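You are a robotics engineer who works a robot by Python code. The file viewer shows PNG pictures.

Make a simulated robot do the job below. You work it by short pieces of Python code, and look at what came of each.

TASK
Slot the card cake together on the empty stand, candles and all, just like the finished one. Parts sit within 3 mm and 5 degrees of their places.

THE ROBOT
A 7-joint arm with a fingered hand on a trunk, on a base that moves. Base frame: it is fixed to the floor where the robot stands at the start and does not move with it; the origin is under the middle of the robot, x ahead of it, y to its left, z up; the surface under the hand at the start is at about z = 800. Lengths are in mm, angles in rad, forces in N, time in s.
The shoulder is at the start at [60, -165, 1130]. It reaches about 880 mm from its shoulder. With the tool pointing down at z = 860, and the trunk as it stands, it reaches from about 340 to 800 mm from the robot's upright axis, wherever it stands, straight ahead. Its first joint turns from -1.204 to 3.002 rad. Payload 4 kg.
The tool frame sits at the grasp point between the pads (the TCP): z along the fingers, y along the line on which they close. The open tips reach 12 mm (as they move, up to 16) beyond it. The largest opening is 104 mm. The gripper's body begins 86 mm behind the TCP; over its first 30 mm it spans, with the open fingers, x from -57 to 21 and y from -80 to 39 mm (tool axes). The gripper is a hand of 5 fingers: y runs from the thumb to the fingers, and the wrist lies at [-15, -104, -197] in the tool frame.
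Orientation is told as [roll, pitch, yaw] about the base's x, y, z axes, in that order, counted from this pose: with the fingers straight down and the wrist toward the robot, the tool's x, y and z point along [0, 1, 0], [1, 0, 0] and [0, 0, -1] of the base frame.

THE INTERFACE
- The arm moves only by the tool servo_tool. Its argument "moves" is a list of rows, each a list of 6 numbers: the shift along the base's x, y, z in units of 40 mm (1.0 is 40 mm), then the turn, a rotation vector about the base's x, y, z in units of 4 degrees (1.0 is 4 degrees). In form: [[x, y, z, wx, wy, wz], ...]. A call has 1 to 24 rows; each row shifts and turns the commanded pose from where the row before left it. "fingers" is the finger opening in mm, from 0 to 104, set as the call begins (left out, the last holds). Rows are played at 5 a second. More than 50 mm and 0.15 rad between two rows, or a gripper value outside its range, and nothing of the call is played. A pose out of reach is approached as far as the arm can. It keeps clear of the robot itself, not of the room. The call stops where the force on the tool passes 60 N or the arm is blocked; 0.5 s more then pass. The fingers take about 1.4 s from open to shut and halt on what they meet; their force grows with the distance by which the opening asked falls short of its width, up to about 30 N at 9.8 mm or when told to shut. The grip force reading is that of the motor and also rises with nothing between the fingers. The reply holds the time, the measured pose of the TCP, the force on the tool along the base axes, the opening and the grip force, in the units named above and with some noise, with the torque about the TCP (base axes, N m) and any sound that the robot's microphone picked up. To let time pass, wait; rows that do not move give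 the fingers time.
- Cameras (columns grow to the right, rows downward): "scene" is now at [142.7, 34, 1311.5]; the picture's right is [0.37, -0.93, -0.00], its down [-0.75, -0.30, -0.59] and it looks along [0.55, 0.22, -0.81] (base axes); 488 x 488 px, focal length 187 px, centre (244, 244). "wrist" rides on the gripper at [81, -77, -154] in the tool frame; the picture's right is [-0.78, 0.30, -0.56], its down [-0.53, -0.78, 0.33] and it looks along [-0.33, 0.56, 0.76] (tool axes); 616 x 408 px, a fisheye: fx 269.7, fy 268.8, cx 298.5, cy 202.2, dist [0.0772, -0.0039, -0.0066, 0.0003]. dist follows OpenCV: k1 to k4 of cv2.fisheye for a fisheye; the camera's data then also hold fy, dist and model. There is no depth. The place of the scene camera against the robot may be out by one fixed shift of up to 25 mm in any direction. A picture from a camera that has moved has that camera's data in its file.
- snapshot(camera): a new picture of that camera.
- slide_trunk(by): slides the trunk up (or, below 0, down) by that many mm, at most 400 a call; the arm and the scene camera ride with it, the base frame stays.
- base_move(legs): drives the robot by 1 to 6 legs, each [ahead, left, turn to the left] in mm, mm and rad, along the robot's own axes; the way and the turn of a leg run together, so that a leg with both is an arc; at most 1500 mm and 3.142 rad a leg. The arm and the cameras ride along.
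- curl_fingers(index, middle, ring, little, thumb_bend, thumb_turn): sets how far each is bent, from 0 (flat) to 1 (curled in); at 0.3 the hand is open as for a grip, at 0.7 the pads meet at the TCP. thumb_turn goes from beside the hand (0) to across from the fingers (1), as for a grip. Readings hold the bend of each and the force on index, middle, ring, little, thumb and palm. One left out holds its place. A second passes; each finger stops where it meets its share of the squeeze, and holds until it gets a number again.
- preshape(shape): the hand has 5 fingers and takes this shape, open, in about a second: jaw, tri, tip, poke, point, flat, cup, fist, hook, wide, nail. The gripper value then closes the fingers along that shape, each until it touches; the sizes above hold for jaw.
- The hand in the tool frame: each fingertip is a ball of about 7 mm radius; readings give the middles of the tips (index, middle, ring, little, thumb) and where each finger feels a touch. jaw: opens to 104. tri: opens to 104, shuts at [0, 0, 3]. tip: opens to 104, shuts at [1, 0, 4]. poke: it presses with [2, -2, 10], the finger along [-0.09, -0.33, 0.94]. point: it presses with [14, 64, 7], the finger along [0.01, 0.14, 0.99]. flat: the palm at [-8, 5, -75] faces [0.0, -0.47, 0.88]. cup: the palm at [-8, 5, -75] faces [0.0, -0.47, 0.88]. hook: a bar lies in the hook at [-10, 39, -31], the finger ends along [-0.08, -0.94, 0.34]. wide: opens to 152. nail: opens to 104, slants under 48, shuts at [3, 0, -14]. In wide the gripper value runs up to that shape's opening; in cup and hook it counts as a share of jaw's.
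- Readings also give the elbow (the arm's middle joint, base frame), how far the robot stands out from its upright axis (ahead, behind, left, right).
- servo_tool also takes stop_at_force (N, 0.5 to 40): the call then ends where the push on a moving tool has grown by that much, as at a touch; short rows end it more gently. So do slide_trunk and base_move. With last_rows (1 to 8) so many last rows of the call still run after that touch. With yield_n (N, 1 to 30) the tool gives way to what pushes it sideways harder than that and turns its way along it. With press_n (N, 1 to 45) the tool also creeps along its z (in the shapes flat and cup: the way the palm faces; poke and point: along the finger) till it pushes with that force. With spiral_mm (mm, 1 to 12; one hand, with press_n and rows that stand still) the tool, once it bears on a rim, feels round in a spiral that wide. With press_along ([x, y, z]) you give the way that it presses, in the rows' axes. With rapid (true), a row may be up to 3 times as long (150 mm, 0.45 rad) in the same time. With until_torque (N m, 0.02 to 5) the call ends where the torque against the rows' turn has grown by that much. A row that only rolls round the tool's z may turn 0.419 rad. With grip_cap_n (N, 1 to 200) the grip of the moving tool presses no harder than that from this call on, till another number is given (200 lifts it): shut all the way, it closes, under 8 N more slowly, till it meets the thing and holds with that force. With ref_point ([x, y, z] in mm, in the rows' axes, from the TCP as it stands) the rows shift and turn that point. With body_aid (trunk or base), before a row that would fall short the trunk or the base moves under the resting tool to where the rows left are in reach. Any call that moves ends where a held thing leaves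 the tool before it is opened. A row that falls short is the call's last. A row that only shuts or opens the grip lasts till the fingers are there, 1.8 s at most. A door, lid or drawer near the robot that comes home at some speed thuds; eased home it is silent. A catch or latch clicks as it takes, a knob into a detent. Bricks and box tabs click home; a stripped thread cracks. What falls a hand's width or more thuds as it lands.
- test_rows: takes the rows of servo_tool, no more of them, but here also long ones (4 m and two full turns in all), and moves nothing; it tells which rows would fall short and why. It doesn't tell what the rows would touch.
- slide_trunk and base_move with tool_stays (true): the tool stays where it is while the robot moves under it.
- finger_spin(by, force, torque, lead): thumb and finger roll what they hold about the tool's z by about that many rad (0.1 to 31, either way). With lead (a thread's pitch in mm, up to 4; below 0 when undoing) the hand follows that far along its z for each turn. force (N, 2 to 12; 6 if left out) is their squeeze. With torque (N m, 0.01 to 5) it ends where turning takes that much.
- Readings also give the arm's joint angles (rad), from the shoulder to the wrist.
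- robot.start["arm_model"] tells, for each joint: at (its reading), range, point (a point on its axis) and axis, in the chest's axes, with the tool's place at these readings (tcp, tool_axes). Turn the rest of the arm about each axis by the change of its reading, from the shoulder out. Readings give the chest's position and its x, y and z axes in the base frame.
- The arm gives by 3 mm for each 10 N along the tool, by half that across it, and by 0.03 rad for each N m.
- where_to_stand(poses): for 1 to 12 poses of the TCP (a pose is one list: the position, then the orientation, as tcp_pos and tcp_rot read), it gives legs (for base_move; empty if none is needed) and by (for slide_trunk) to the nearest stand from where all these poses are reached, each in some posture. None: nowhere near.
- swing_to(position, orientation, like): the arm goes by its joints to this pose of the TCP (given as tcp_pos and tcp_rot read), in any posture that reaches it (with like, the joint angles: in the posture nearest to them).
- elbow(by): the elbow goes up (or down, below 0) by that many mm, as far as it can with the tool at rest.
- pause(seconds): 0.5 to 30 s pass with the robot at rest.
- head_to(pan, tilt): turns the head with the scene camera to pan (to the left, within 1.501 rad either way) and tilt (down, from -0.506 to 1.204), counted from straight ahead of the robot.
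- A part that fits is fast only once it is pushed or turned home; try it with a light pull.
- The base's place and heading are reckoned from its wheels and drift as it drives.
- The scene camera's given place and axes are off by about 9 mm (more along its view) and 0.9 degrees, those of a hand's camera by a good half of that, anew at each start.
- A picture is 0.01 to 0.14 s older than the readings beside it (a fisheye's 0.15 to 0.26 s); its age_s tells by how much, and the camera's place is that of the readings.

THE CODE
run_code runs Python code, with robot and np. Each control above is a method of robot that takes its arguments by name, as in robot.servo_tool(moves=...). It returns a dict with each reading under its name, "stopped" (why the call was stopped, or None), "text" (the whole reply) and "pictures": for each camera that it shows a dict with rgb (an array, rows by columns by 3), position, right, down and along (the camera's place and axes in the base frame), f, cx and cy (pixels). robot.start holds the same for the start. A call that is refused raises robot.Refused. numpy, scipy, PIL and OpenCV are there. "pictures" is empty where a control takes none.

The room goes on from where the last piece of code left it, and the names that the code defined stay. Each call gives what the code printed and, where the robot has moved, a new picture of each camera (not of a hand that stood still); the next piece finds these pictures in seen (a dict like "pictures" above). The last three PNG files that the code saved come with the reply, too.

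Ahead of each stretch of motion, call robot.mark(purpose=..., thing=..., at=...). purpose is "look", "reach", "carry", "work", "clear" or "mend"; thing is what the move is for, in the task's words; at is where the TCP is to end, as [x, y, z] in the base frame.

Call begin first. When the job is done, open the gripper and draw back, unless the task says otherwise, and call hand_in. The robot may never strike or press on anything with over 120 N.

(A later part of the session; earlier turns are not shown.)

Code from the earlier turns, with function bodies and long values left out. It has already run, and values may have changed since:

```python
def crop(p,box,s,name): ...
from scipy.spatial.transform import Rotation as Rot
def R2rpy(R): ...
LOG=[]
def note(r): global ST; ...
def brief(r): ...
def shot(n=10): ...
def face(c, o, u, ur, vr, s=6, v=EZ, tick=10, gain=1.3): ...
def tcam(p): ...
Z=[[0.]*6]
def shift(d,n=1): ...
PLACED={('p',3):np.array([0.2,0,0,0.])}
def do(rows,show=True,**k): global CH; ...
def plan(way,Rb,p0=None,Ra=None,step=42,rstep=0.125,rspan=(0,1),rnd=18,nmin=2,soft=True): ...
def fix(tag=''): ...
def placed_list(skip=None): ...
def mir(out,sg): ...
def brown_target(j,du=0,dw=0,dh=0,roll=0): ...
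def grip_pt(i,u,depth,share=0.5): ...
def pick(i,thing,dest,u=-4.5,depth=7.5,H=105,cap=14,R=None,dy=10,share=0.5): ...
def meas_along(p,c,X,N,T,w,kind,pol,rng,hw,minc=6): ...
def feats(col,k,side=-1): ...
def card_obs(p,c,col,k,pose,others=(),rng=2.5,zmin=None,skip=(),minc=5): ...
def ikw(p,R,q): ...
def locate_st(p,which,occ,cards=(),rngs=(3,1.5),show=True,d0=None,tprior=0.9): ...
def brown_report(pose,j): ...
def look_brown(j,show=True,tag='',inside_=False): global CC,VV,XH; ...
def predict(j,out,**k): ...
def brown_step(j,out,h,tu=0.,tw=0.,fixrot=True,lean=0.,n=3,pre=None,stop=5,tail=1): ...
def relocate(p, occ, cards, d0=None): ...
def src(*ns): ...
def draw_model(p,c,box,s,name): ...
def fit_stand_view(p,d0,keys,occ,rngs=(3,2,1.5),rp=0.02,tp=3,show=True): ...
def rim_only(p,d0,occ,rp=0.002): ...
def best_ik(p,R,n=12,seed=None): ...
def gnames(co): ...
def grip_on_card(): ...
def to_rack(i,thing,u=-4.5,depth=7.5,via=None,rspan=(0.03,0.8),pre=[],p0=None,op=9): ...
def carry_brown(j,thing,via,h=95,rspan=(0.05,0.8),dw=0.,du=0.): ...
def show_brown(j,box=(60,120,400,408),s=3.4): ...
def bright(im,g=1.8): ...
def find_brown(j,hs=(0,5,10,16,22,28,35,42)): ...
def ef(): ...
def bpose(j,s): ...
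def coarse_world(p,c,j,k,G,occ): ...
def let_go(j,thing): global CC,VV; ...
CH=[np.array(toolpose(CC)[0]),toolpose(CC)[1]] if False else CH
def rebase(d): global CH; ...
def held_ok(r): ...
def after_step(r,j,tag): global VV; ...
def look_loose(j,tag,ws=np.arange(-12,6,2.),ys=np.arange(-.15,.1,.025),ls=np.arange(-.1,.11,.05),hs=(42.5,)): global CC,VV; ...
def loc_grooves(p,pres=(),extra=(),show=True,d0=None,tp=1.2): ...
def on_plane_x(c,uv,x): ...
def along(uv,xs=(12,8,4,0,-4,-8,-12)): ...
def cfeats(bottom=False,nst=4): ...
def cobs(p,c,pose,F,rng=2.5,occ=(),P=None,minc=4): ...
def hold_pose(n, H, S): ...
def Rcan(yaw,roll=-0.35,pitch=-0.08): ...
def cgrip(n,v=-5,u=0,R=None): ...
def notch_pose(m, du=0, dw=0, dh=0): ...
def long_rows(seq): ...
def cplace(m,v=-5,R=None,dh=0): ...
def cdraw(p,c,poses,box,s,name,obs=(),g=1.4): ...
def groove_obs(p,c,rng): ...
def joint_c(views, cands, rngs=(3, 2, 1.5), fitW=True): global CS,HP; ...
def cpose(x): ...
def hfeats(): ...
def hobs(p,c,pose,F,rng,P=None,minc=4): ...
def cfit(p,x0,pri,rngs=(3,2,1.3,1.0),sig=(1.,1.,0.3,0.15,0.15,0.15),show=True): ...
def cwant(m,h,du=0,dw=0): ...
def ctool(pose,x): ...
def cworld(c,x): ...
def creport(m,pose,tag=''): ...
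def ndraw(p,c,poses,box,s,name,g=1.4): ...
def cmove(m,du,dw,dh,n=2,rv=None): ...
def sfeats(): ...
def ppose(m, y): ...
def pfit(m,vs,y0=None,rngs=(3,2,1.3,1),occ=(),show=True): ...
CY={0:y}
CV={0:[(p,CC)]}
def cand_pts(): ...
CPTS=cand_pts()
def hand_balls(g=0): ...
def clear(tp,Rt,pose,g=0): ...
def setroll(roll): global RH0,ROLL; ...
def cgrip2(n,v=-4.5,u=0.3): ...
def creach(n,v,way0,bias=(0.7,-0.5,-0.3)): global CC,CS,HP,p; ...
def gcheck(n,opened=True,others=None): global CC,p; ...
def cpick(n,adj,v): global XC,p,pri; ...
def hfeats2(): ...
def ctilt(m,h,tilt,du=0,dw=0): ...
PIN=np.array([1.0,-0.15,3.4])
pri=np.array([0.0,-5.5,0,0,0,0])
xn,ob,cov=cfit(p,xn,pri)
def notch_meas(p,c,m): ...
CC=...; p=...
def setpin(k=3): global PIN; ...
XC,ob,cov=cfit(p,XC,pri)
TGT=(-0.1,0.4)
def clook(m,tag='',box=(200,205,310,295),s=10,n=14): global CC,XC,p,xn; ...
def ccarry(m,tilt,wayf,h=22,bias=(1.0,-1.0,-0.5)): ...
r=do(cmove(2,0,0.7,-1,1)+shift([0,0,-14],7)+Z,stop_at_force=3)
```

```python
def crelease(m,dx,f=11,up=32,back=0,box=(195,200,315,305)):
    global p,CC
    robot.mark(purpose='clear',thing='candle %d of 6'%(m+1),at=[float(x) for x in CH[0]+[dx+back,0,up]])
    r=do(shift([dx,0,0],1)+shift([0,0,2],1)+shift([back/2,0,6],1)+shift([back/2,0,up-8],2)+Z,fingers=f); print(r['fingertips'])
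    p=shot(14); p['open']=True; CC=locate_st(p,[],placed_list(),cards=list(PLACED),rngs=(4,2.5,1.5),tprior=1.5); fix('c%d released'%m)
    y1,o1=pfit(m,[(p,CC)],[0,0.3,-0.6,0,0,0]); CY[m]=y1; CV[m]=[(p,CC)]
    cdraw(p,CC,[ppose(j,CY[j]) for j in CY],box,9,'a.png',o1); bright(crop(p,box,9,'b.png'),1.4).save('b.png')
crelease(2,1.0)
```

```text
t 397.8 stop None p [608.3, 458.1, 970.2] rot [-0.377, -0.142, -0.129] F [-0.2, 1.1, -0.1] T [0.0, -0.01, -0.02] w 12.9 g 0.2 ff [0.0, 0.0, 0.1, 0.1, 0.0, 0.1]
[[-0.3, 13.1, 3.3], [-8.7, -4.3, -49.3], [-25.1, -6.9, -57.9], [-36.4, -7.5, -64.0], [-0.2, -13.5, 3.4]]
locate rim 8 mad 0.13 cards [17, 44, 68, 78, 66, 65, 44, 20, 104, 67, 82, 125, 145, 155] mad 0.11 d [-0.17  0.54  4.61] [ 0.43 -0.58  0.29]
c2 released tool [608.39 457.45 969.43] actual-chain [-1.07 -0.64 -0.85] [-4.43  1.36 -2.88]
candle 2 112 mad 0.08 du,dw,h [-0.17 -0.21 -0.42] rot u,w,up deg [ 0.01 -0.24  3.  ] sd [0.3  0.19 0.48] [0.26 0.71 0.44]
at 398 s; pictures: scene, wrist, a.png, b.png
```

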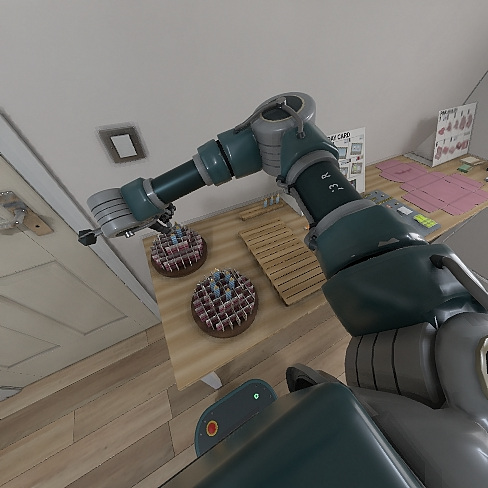

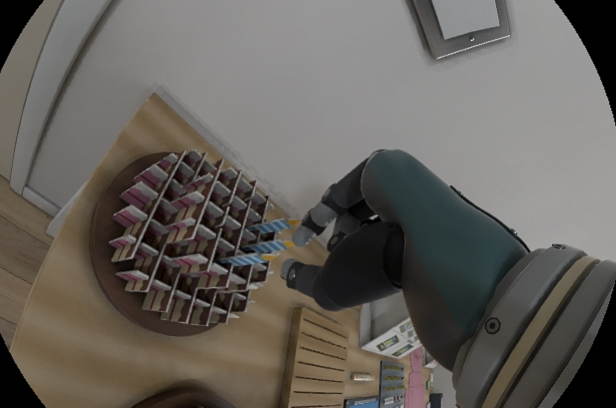

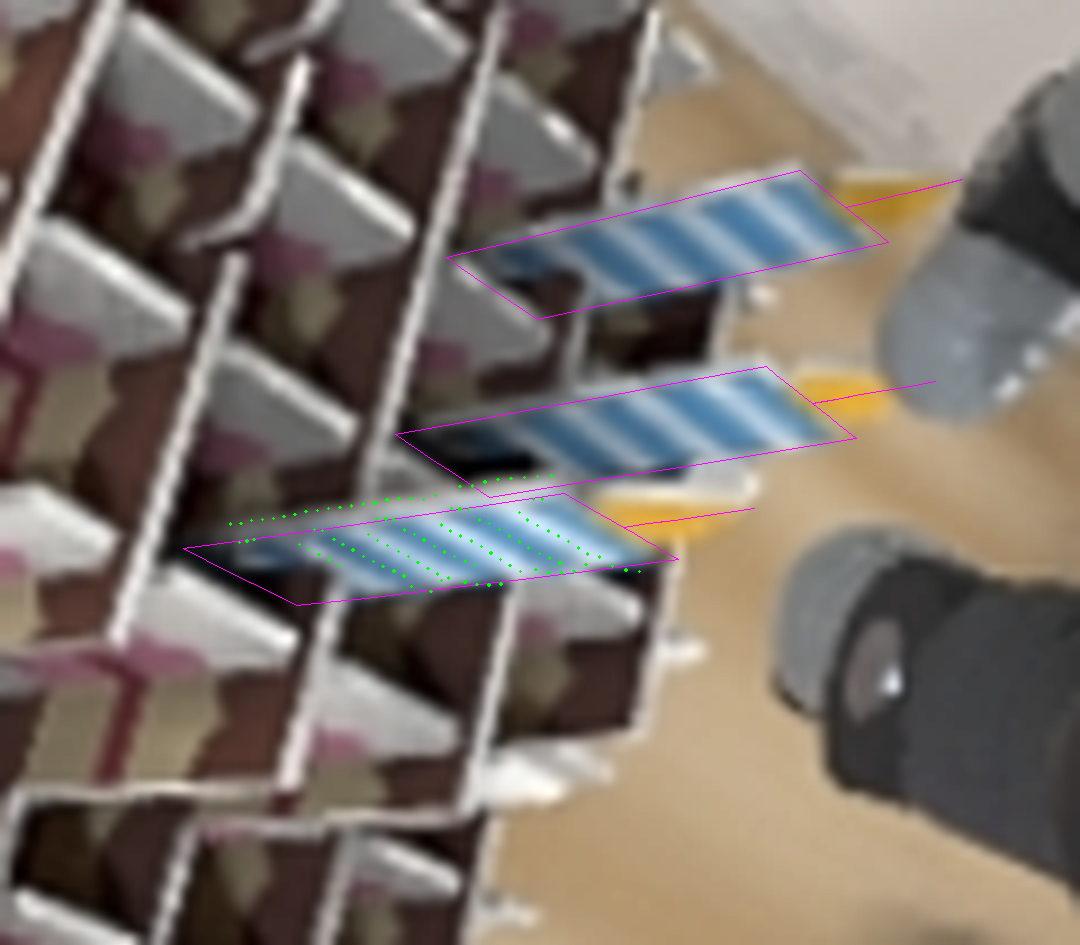

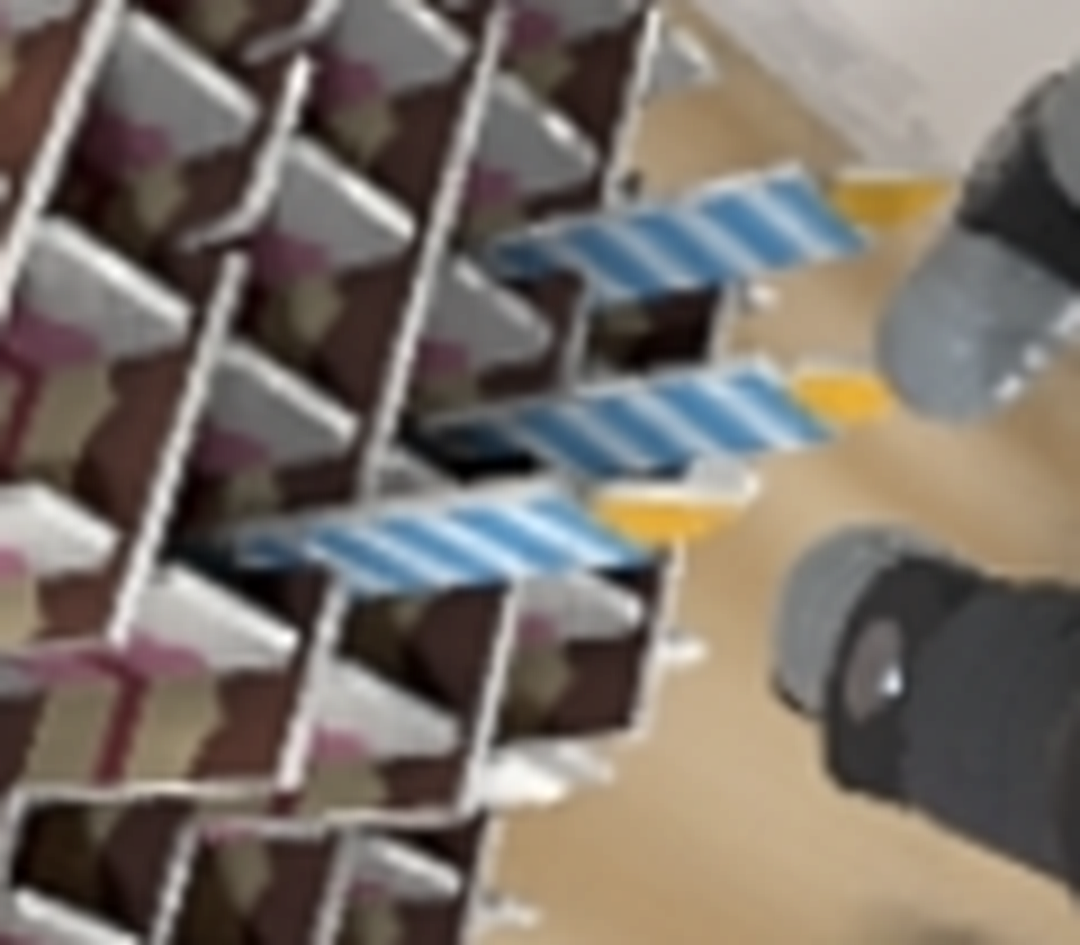

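```python
for j in (0,1): CV[j].append((p,CC))
PIN=np.array([1.3,-0.4,3.3])
e=creach(3,-6.5,[CH[0]+[3,-25,22],CH[0]+[25,-110,20]],bias=(0.0,-0.9,0.0))
```

```text
16 every row is in reach
fingertips at the last pose, as now be
t 401.5 stop None p [710.0, 35.4, 854.4] rot [-0.36, -0.084, -0.002] F [0.1, -0.3, 0.1] T [0.01, -0.05, 0.02] w 14.7 g 0.0 ff [0.0, 0.0, 0.0, 0.1, 0.1, 0.0]
[[-0.3, 13.1, 3.3], [-8.8, -3.6, -47.4], [-25.7, -6.8, -55.1], [-36.3, -7.9, -62.4], [0.8, -14.0, 3.4]] [1.552, 0.911, -2.1, 1.108, -2.175, 0.51, -2.475]
161 d [1.08 0.78 0.57] [-0.5  -1.15  1.21] grooves 25 [(0, 63, 0.07), (1, 63, 0.08), (2, 62, 0.08)]
186 d [0.48 0.05 4.26] [-1.19  0.83  0.49] grooves 9 [(3, 59, 0.13)]
dH [-0.09  0.19  0.03] du [-0.02  0.02  0.06 -0.03  0.    0.  ] lean [-0.93  1.39  4.01 -1.08 -0.   -0.  ] W 7.629654597482345
c3 tool [708.62  33.54 855.12] actual-chain [-0.73 -2.12  0.49] [-3.43 -6.15 -3.8 ]
pinch in candle frame u,w,v [-1.12 -0.54 -6.04]
at 402 s; pictures: scene, wrist, a.png
```

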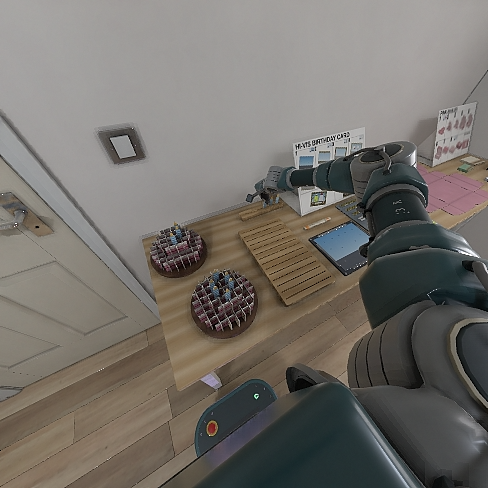

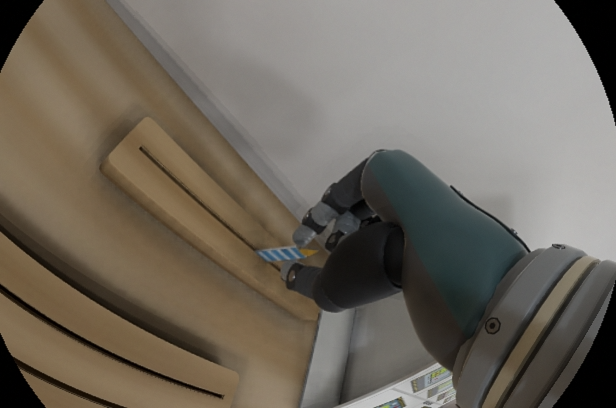

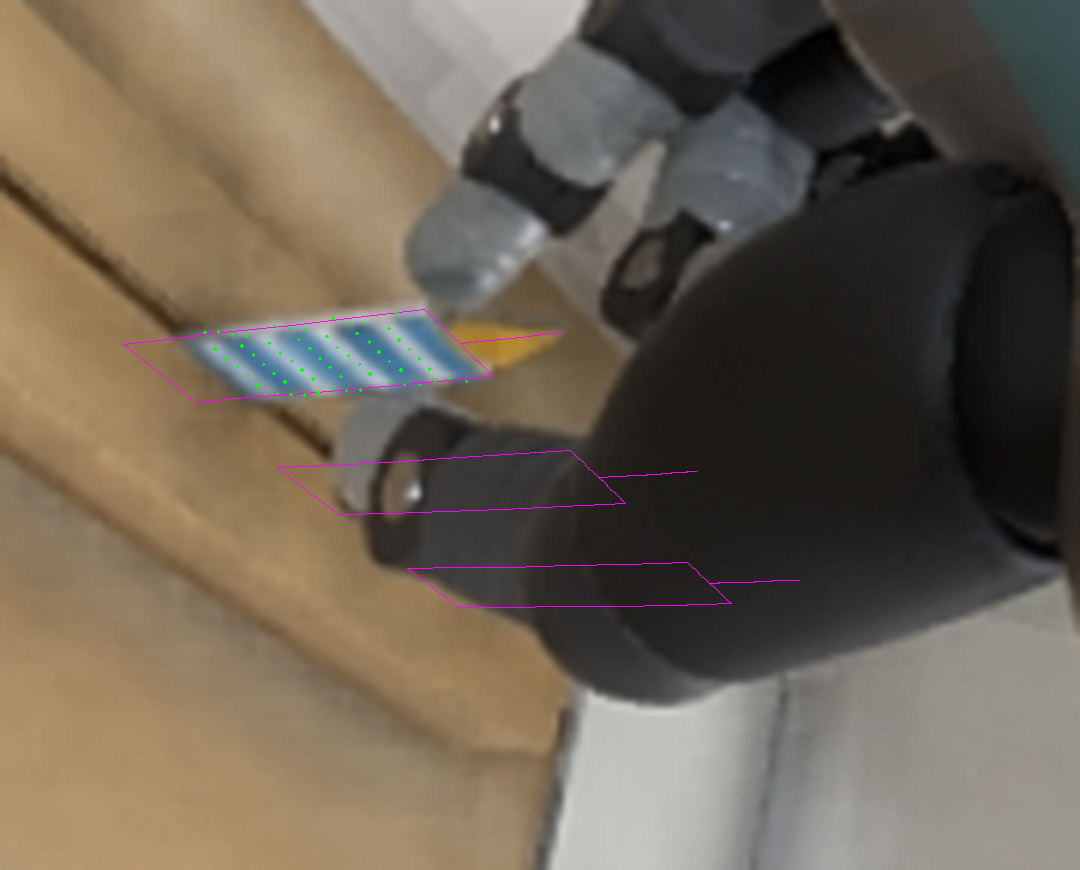

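```python
cpick(3,[0.3,0.8,-0.4],-6.8); setpin(); XC,ob,cov=cfit(p,XC,pri)
```

```text
t 403.7 stop None p [709.7, 36.1, 853.8] rot [-0.36, -0.084, -0.002] F [-0.3, 0.7, 0.4] T [0.02, 0.02, 0.03] w 0.0 g 6.8 ff [5.9, 0.0, 0.1, 0.0, 6.1, 0.0]
   mean force [0.04, 0.03, -0.06]
[[0.6, 5.1, 3.9], [-9.0, -2.5, -57.9], [-24.8, -6.0, -63.8], [-37.4, -6.0, -68.8], [-0.3, -6.6, 3.2]] [[1.1, 1.1, 3.7], None, None, None, [0.1, -1.2, 3.8]]
t 405.2 stop None p [709.5, 37.8, 879.9] rot [-0.36, -0.085, -0.003] F [-0.4, -0.3, -0.1] T [0.02, 0.01, -0.02] w 0.0 g 7.3 ff [6.0, 0.0, 0.0, 0.0, 6.0, 0.1]
[[0.6, 5.1, 3.9], [-8.9, -3.1, -57.8], [-24.8, -5.0, -65.0], [-36.5, -5.8, -70.7], [-0.3, -6.6, 3.2]] [[1.0, 1.7, 4.1], None, None, None, [-0.4, -1.5, 3.5]]
cfit 90 mad 0.08 u,v,w [ 0.24 -6.23  0.04] rot(u,w,up) deg [-2.46 -0.22 -5.63] sd [0.43 0.42 0.25] [0.4  0.67 0.42] [('w2', 0.06), ('w3', -0.0), ('w4', 0.02), ('b1', -0.01), ('b2', -0.06), ('b3', -0.02), ('side1', -0.08), ('side-1', 0.14), ('sideW', 0.09), ('w1', 0.08)]
PIN [ 0.45 -0.14  3.72]
cfit 90 mad 0.08 u,v,w [-0.31 -5.95  0.01] rot(u,w,up) deg [-2.55 -0.36 -5.58] sd [0.43 0.42 0.25] [0.39 0.67 0.42] [('w2', 0.06), ('w3', -0.0), ('w4', 0.02), ('b1', -0.01), ('b2', -0.06), ('b3', -0.03), ('side1', -0.08), ('side-1', 0.14), ('sideW', 0.08), ('w1', 0.08)]
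at 405 s; pictures: scene, wrist, a.png
```

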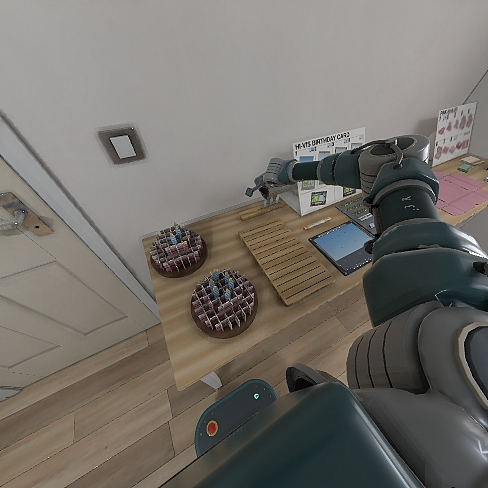

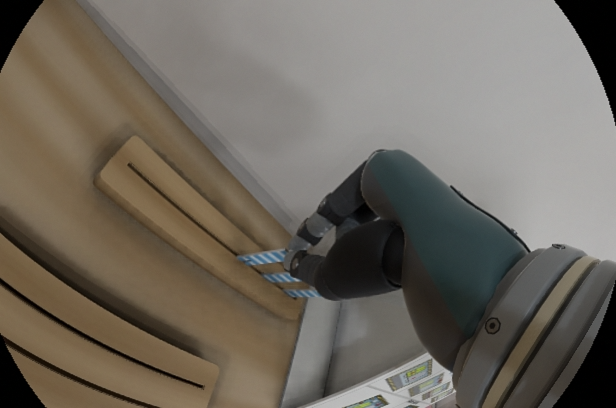

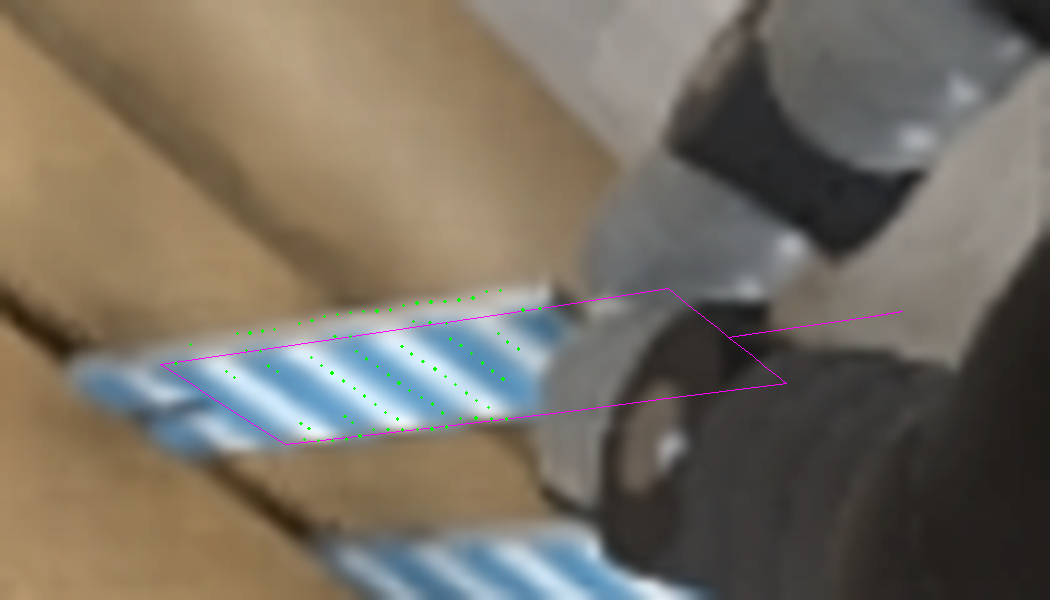

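```python
pri=np.array([-0.3,3.2,0,0,0,0]); XC,ob,cov=cfit(p,XC+[0,9.15,0,0,0,0],pri); TC=tcam(p)
cdraw(p,TC,[cpose(XC)],(225,220,330,280),10,'a.png',[ob])
t,R=cpose(XC); face(TC,t-R[:,1],R[:,0],(-16,16),(-58,20),s=10,v=R[:,2]).save('b.png')
c=loc_grooves(p); t,R=cworld(c,XC); print('bottom z',(t+R@[0,0,-51.2]))
```

```text
cfit 93 mad 0.08 u,v,w [-0.24  3.24 -0.12] rot(u,w,up) deg [-2.71 -0.25 -5.6 ] sd [0.46 0.46 0.25] [0.36 0.66 0.42] [('w2', 0.02), ('w3', 0.01), ('w4', 0.02), ('b1', -0.01), ('b2', -0.02), ('b3', -0.09), ('side1', -0.05), ('side-1', 0.15), ('sideW', 0.12), ('w1', 0.05)]
187 11 mad 0.05 [0.24 0.41 4.45] [-1.   -0.65  0.82]
bottom z [706.6   35.72 822.65]
at 405 s; pictures: a.png, b.png
```

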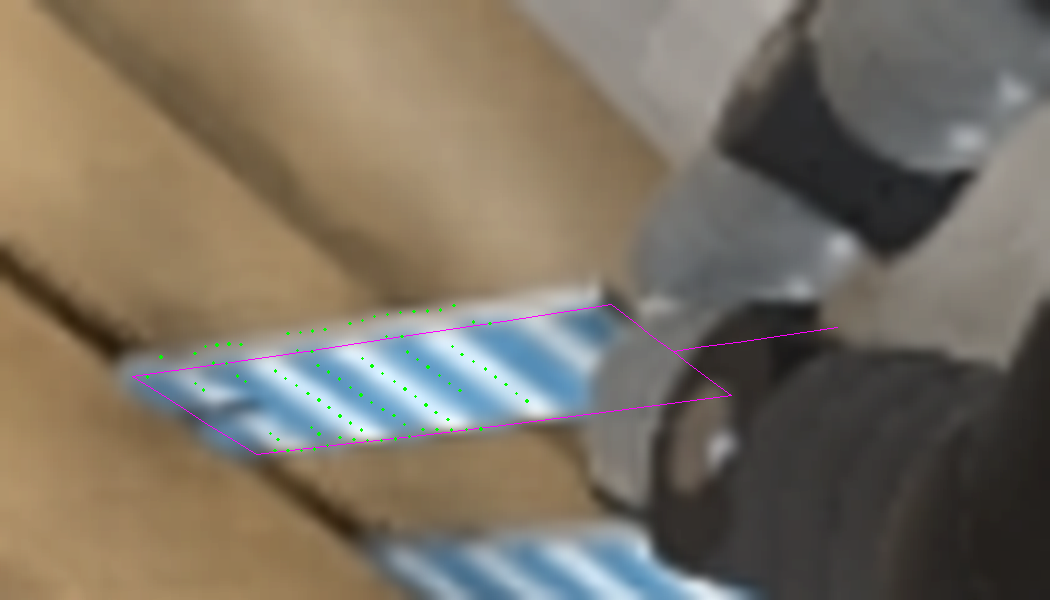

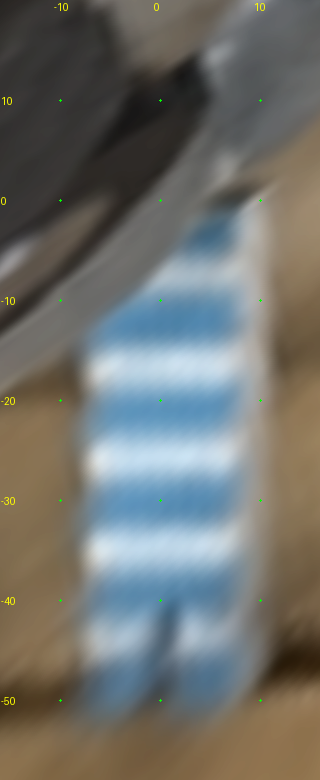

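```python
r=note(robot.pause(seconds=0.7)); brief(r); print(r['touch'])
p=shot(14); setpin(); XC,ob,cov=cfit(p,XC,pri); TC=tcam(p)
cdraw(p,TC,[cpose(XC)],(225,220,330,280),10,'a.png',[ob])
```

```text
t 405.9 stop None p [709.8, 38.0, 879.9] rot [-0.358, -0.083, -0.002] F [-0.2, -0.1, 0.7] T [-0.02, 0.02, -0.03] w 0.0 g 7.2 ff [6.0, 0.0, 0.0, 0.0, 6.1, 0.0]
[[1.2, 1.0, 3.6], None, None, None, [-0.5, -0.5, 2.7]]
PIN [ 0.43 -0.05  3.59]
cfit 94 mad 0.08 u,v,w [-0.17  3.43 -0.09] rot(u,w,up) deg [-2.74 -0.21 -5.63] sd [0.46 0.46 0.25] [0.36 0.65 0.42] [('w2', 0.03), ('w3', 0.01), ('w4', 0.02), ('b1', -0.01), ('b2', -0.02), ('b3', -0.08), ('side1', -0.07), ('side-1', 0.17), ('sideW', 0.12), ('w1', 0.05)]
at 406 s; pictures: scene, wrist, a.png
```

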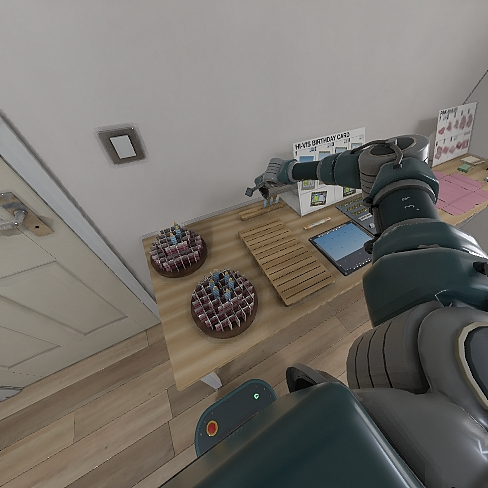

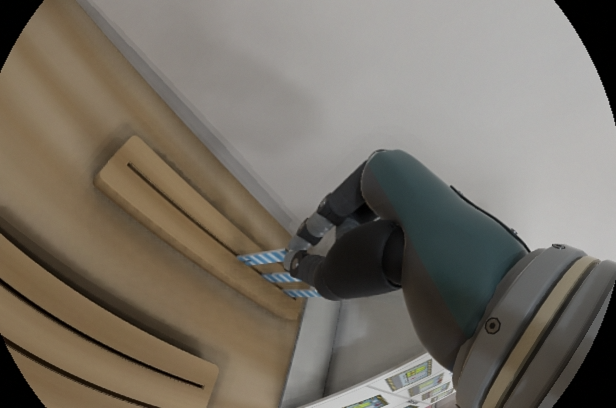

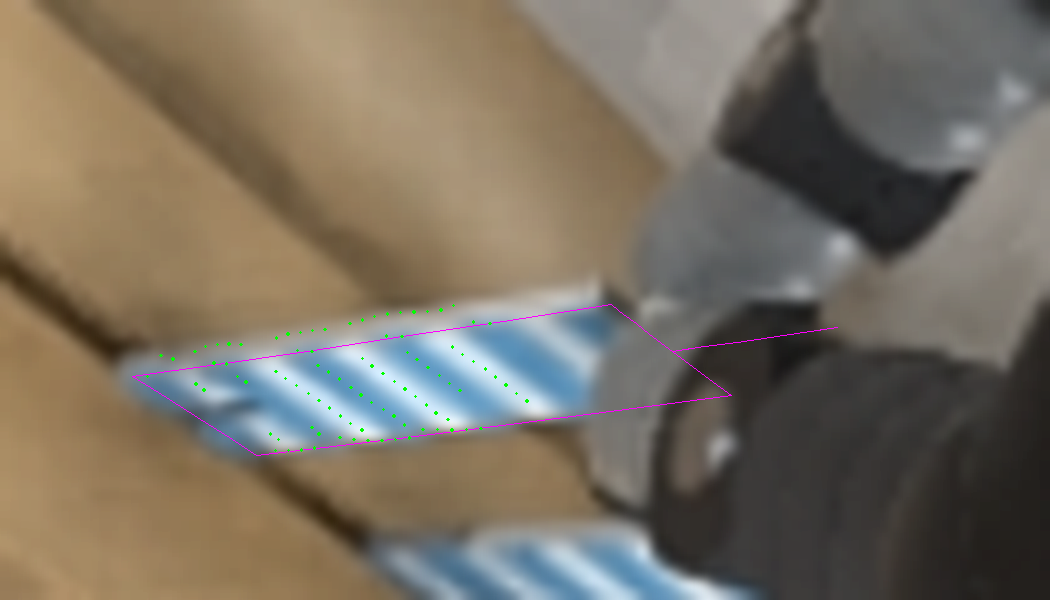

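```python
TGT=(-0.1,0.1)
ccarry(3,0.5,lambda Q:[CH[0]+[-2,15,55],[685,240,995],Q+[0,-90,30],Q+[0,-25,20]],bias=(1.0,0,-0.3))
```

```text
18 every row is in reach
 [673.27 457.48 968.19] [-0.35 -0.11 -0.11] clearances [19.78 19.98  5.4 ]
t 410.2 stop None p [673.8, 458.8, 966.1] rot [-0.356, -0.114, -0.109] F [-0.3, 0.1, 0.8] T [0.01, 0.0, -0.01] w 0.0 g 7.1 ff [6.0, 0.0, 0.1, 0.0, 5.9, 0.0]
   mean force [0.07, 0.02, -0.02]
[[0.6, 5.1, 3.9], [-8.9, -3.1, -57.8], [-24.9, -4.1, -65.2], [-36.5, -5.8, -70.7], [-0.3, -6.6, 3.2]] [[1.3, 1.5, 3.8], None, None, None, [1.8, -0.8, 2.9]]
locate rim 10 mad 0.21 cards [20, 43, 72, 78, 0, 19, 0, 14, 143, 69, 112, 173, 207, 224] mad 0.11 d [-0.32  0.93  5.18] [-1.48  1.44  0.53]
c3 above tool [673.34 457.74 966.41] actual-chain [ 0.07  0.26 -1.78] [-1.79  0.57  5.78]
PIN [0.64 0.04 3.51]
cfit 96 mad 0.07 u,v,w [-0.13  3.44 -0.02] rot(u,w,up) deg [-2.97 -0.33 -5.27] sd [0.45 0.46 0.25] [0.38 0.67 0.44] [('w2', 0.01), ('w3', 0.07), ('w4', 0.11), ('b1', -0.02), ('b2', -0.03), ('b3', -0.15), ('side1', -0.03), ('side-1', 0.11), ('sideW', 0.03), ('w1', 0.05)]
candle bottom du,dw,h [ 0.39 -1.24 20.54] top du,dw [ 0.31 -0.47] rot about u,w,up (deg) [ 0.86  0.09 -0.2 ]
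at 410 s; pictures: scene, wrist, a.png, b.png
```

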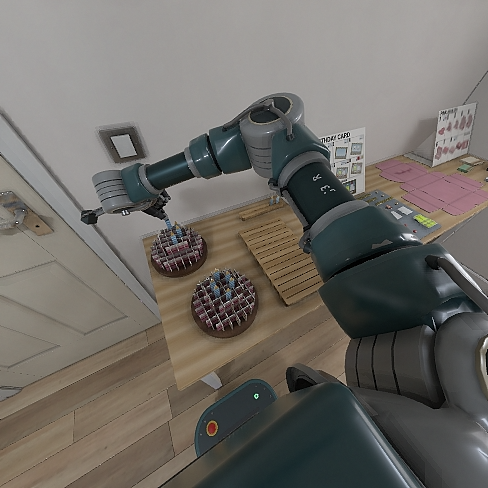

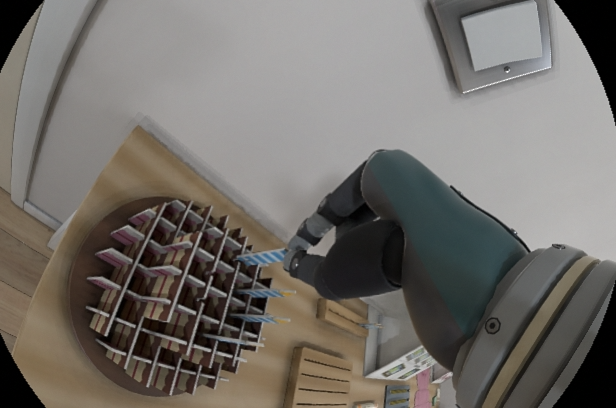

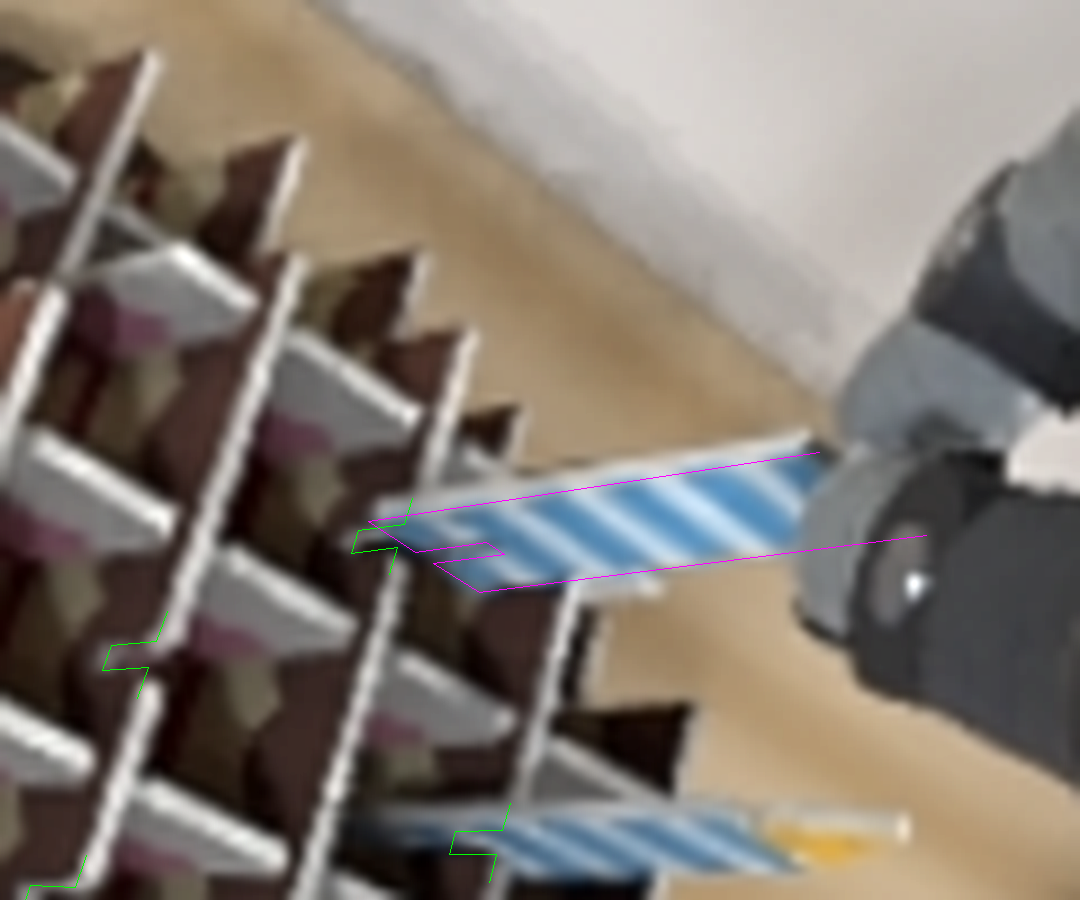

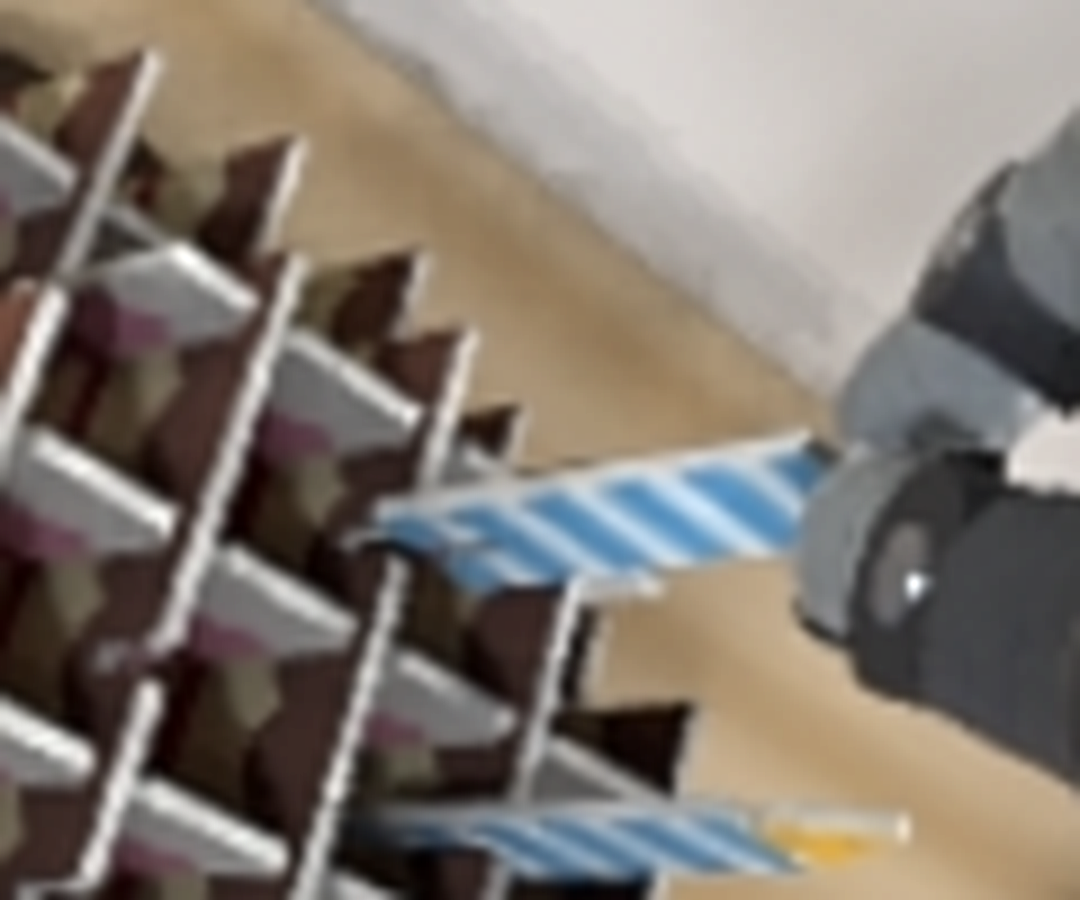

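```python
for j in (0,1,2): CV[j].append((p,CC))
r=do(cmove(3,-0.5,1.2,-3.3,2,[-0.5,0,0.2])+Z*2,stop_at_force=3); print(r['fingertips'],r['touch'])
clook(3,'c3 h17',box=(200,215,320,315),s=9)
```

```text
t 411.2 stop None p [674.2, 456.8, 963.0] rot [-0.357, -0.121, -0.107] F [0.4, -0.1, 0.2] T [0.01, 0.01, 0.0] w 0.0 g 6.9 ff [6.0, 0.0, 0.0, 0.0, 6.0, 0.0]
   mean force [-0.14, -0.06, 0.21]
[[0.6, 5.1, 3.9], [-8.9, -3.1, -57.8], [-24.9, -4.1, -65.2], [-36.5, -5.8, -70.7], [-0.3, -6.6, 3.2]] [[1.1, 0.9, 3.4], None, None, None, [1.1, -1.4, 2.4]]
locate rim 10 mad 0.21 cards [19, 43, 71, 77, 0, 19, 0, 12, 143, 68, 107, 169, 201, 221] mad 0.10 d [0.27 0.36 4.56] [1.08 2.26 0.03]
c3 h17 tool [674.16 456.64 963.1 ] actual-chain [ 0.22 -0.32 -1.79] [-6.14  1.31  2.23]
PIN [ 0.82 -0.04  3.31]
cfit 99 mad 0.07 u,v,w [-0.1   3.47 -0.02] rot(u,w,up) deg [-2.91 -0.19 -5.22] sd [0.45 0.46 0.25] [0.38 0.66 0.45] [('w2', 0.03), ('w3', 0.08), ('w4', 0.08), ('b1', -0.02), ('b2', -0.05), ('b3', -0.14), ('side1', -0.01), ('side-1', 0.09), ('sideW', 0.05), ('w1', 0.05)]
candle bottom du,dw,h [-0.87  0.07 17.31] top du,dw [-0.59  0.38] rot about u,w,up (deg) [ 0.35 -0.31 -0.25]
at 411 s; pictures: scene, wrist, a.png, b.png
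```

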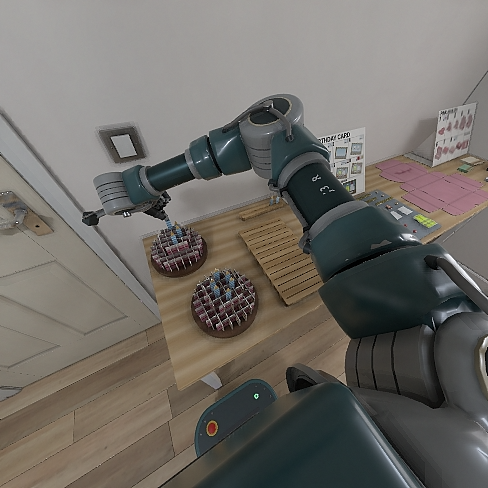

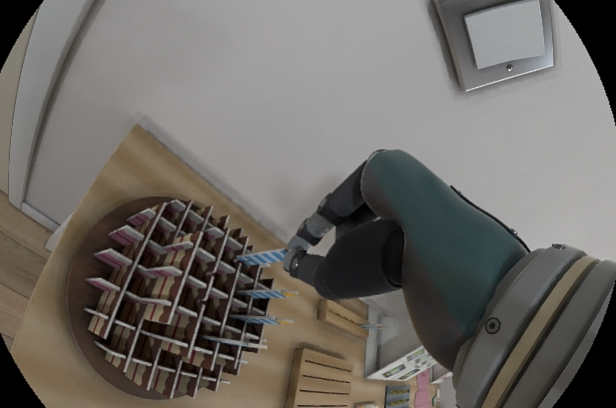

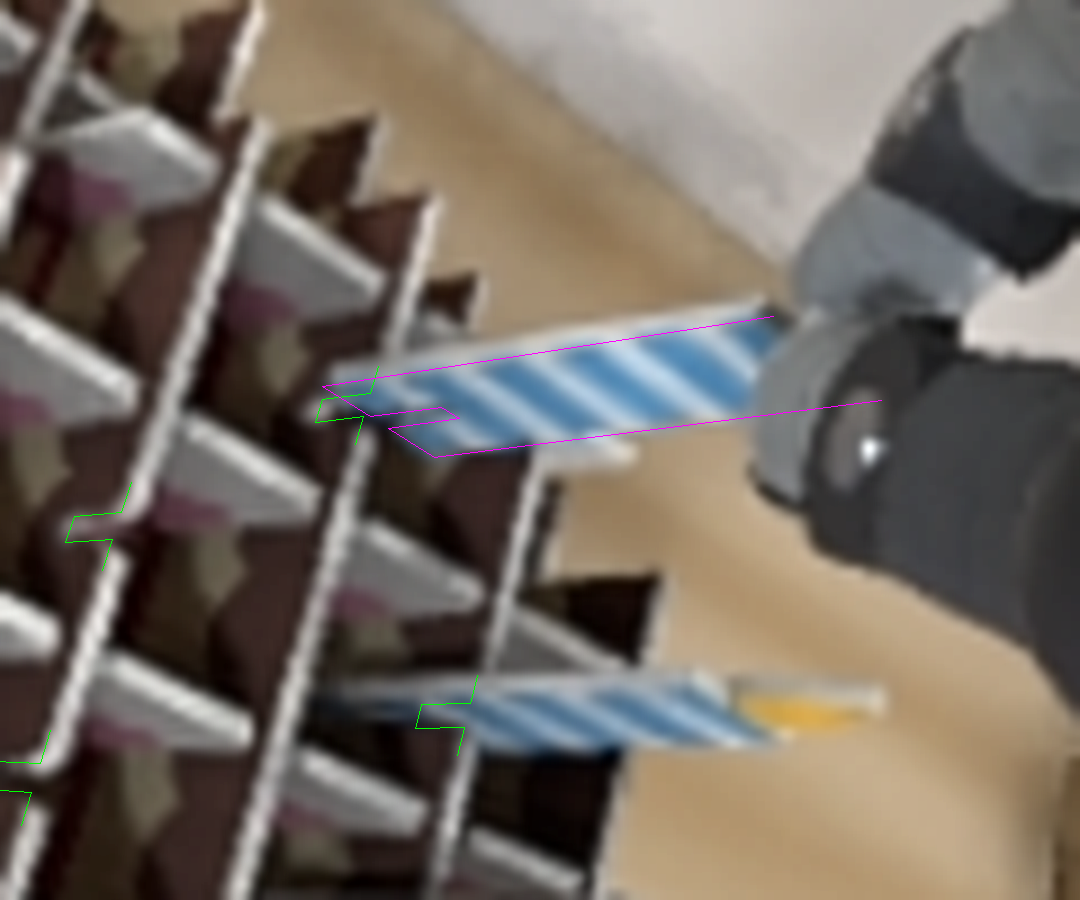

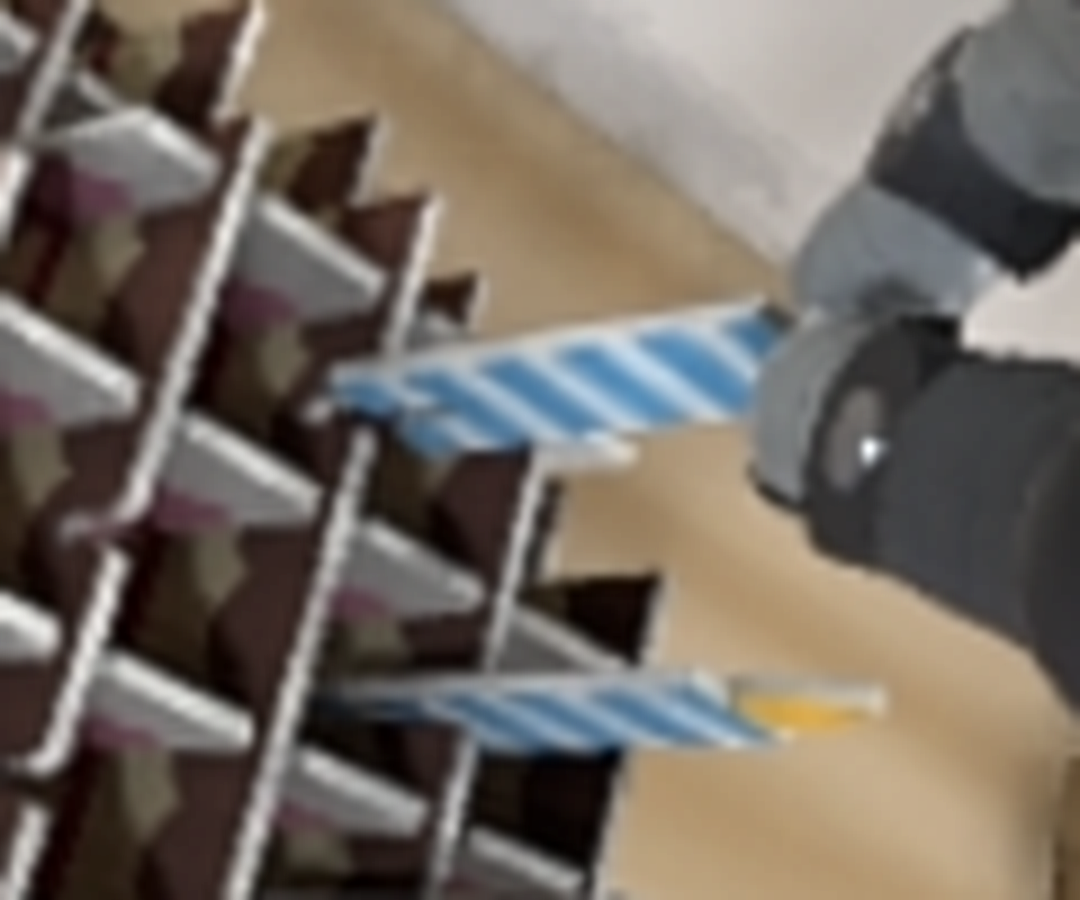

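```python
r=do(cmove(3,0.7,0,-0.5,1)+shift([0,0,-16.5],8)+Z,stop_at_force=3); print(r['fingertips'],r['touch'])
clook(3,'c3 h1',box=(205,215,325,315),s=9)
```

```text
t 413.4 stop None p [674.1, 457.4, 946.3] rot [-0.357, -0.121, -0.107] F [0.3, -0.3, -0.4] T [-0.02, -0.01, -0.01] w 0.0 g 6.7 ff [6.0, 0.0, 0.1, 0.0, 6.0, 0.0]
[[0.6, 5.1, 3.9], [-8.9, -3.1, -57.8], [-24.9, -4.1, -65.2], [-36.5, -5.8, -70.7], [-0.3, -6.6, 3.2]] [[1.2, 1.2, 4.5], None, None, None, [0.7, -0.8, 3.5]]
locate rim 9 mad 0.23 cards [22, 46, 66, 72, 0, 19, 0, 5, 140, 60, 97, 137, 195, 220] mad 0.13 d [-0.09  0.97  4.79] [-1.02  0.22  0.21]
c3 h1 tool [674.35 456.59 946.96] actual-chain [ 0.39 -1.07 -0.92] [-4.52  2.45  2.12]
PIN [ 0.95 -0.05  3.49]
cfit 96 mad 0.09 u,v,w [ 0.01  3.35 -0.02] rot(u,w,up) deg [-2.92 -0.38 -5.41] sd [0.47 0.48 0.25] [0.41 0.72 0.44] [('w2', 0.07), ('w3', -0.0), ('w4', 0.12), ('b1', -0.03), ('b2', -0.05), ('b3', -0.18), ('side1', 0.02), ('side-1', 0.05), ('sideW', 0.02), ('w1', 0.02)]
candle bottom du,dw,h [-0.69  0.21  1.08] top du,dw [-0.66  0.59] rot about u,w,up (deg) [ 0.42 -0.03 -0.06]
at 413 s; pictures: scene, wrist, a.png, b.png
```

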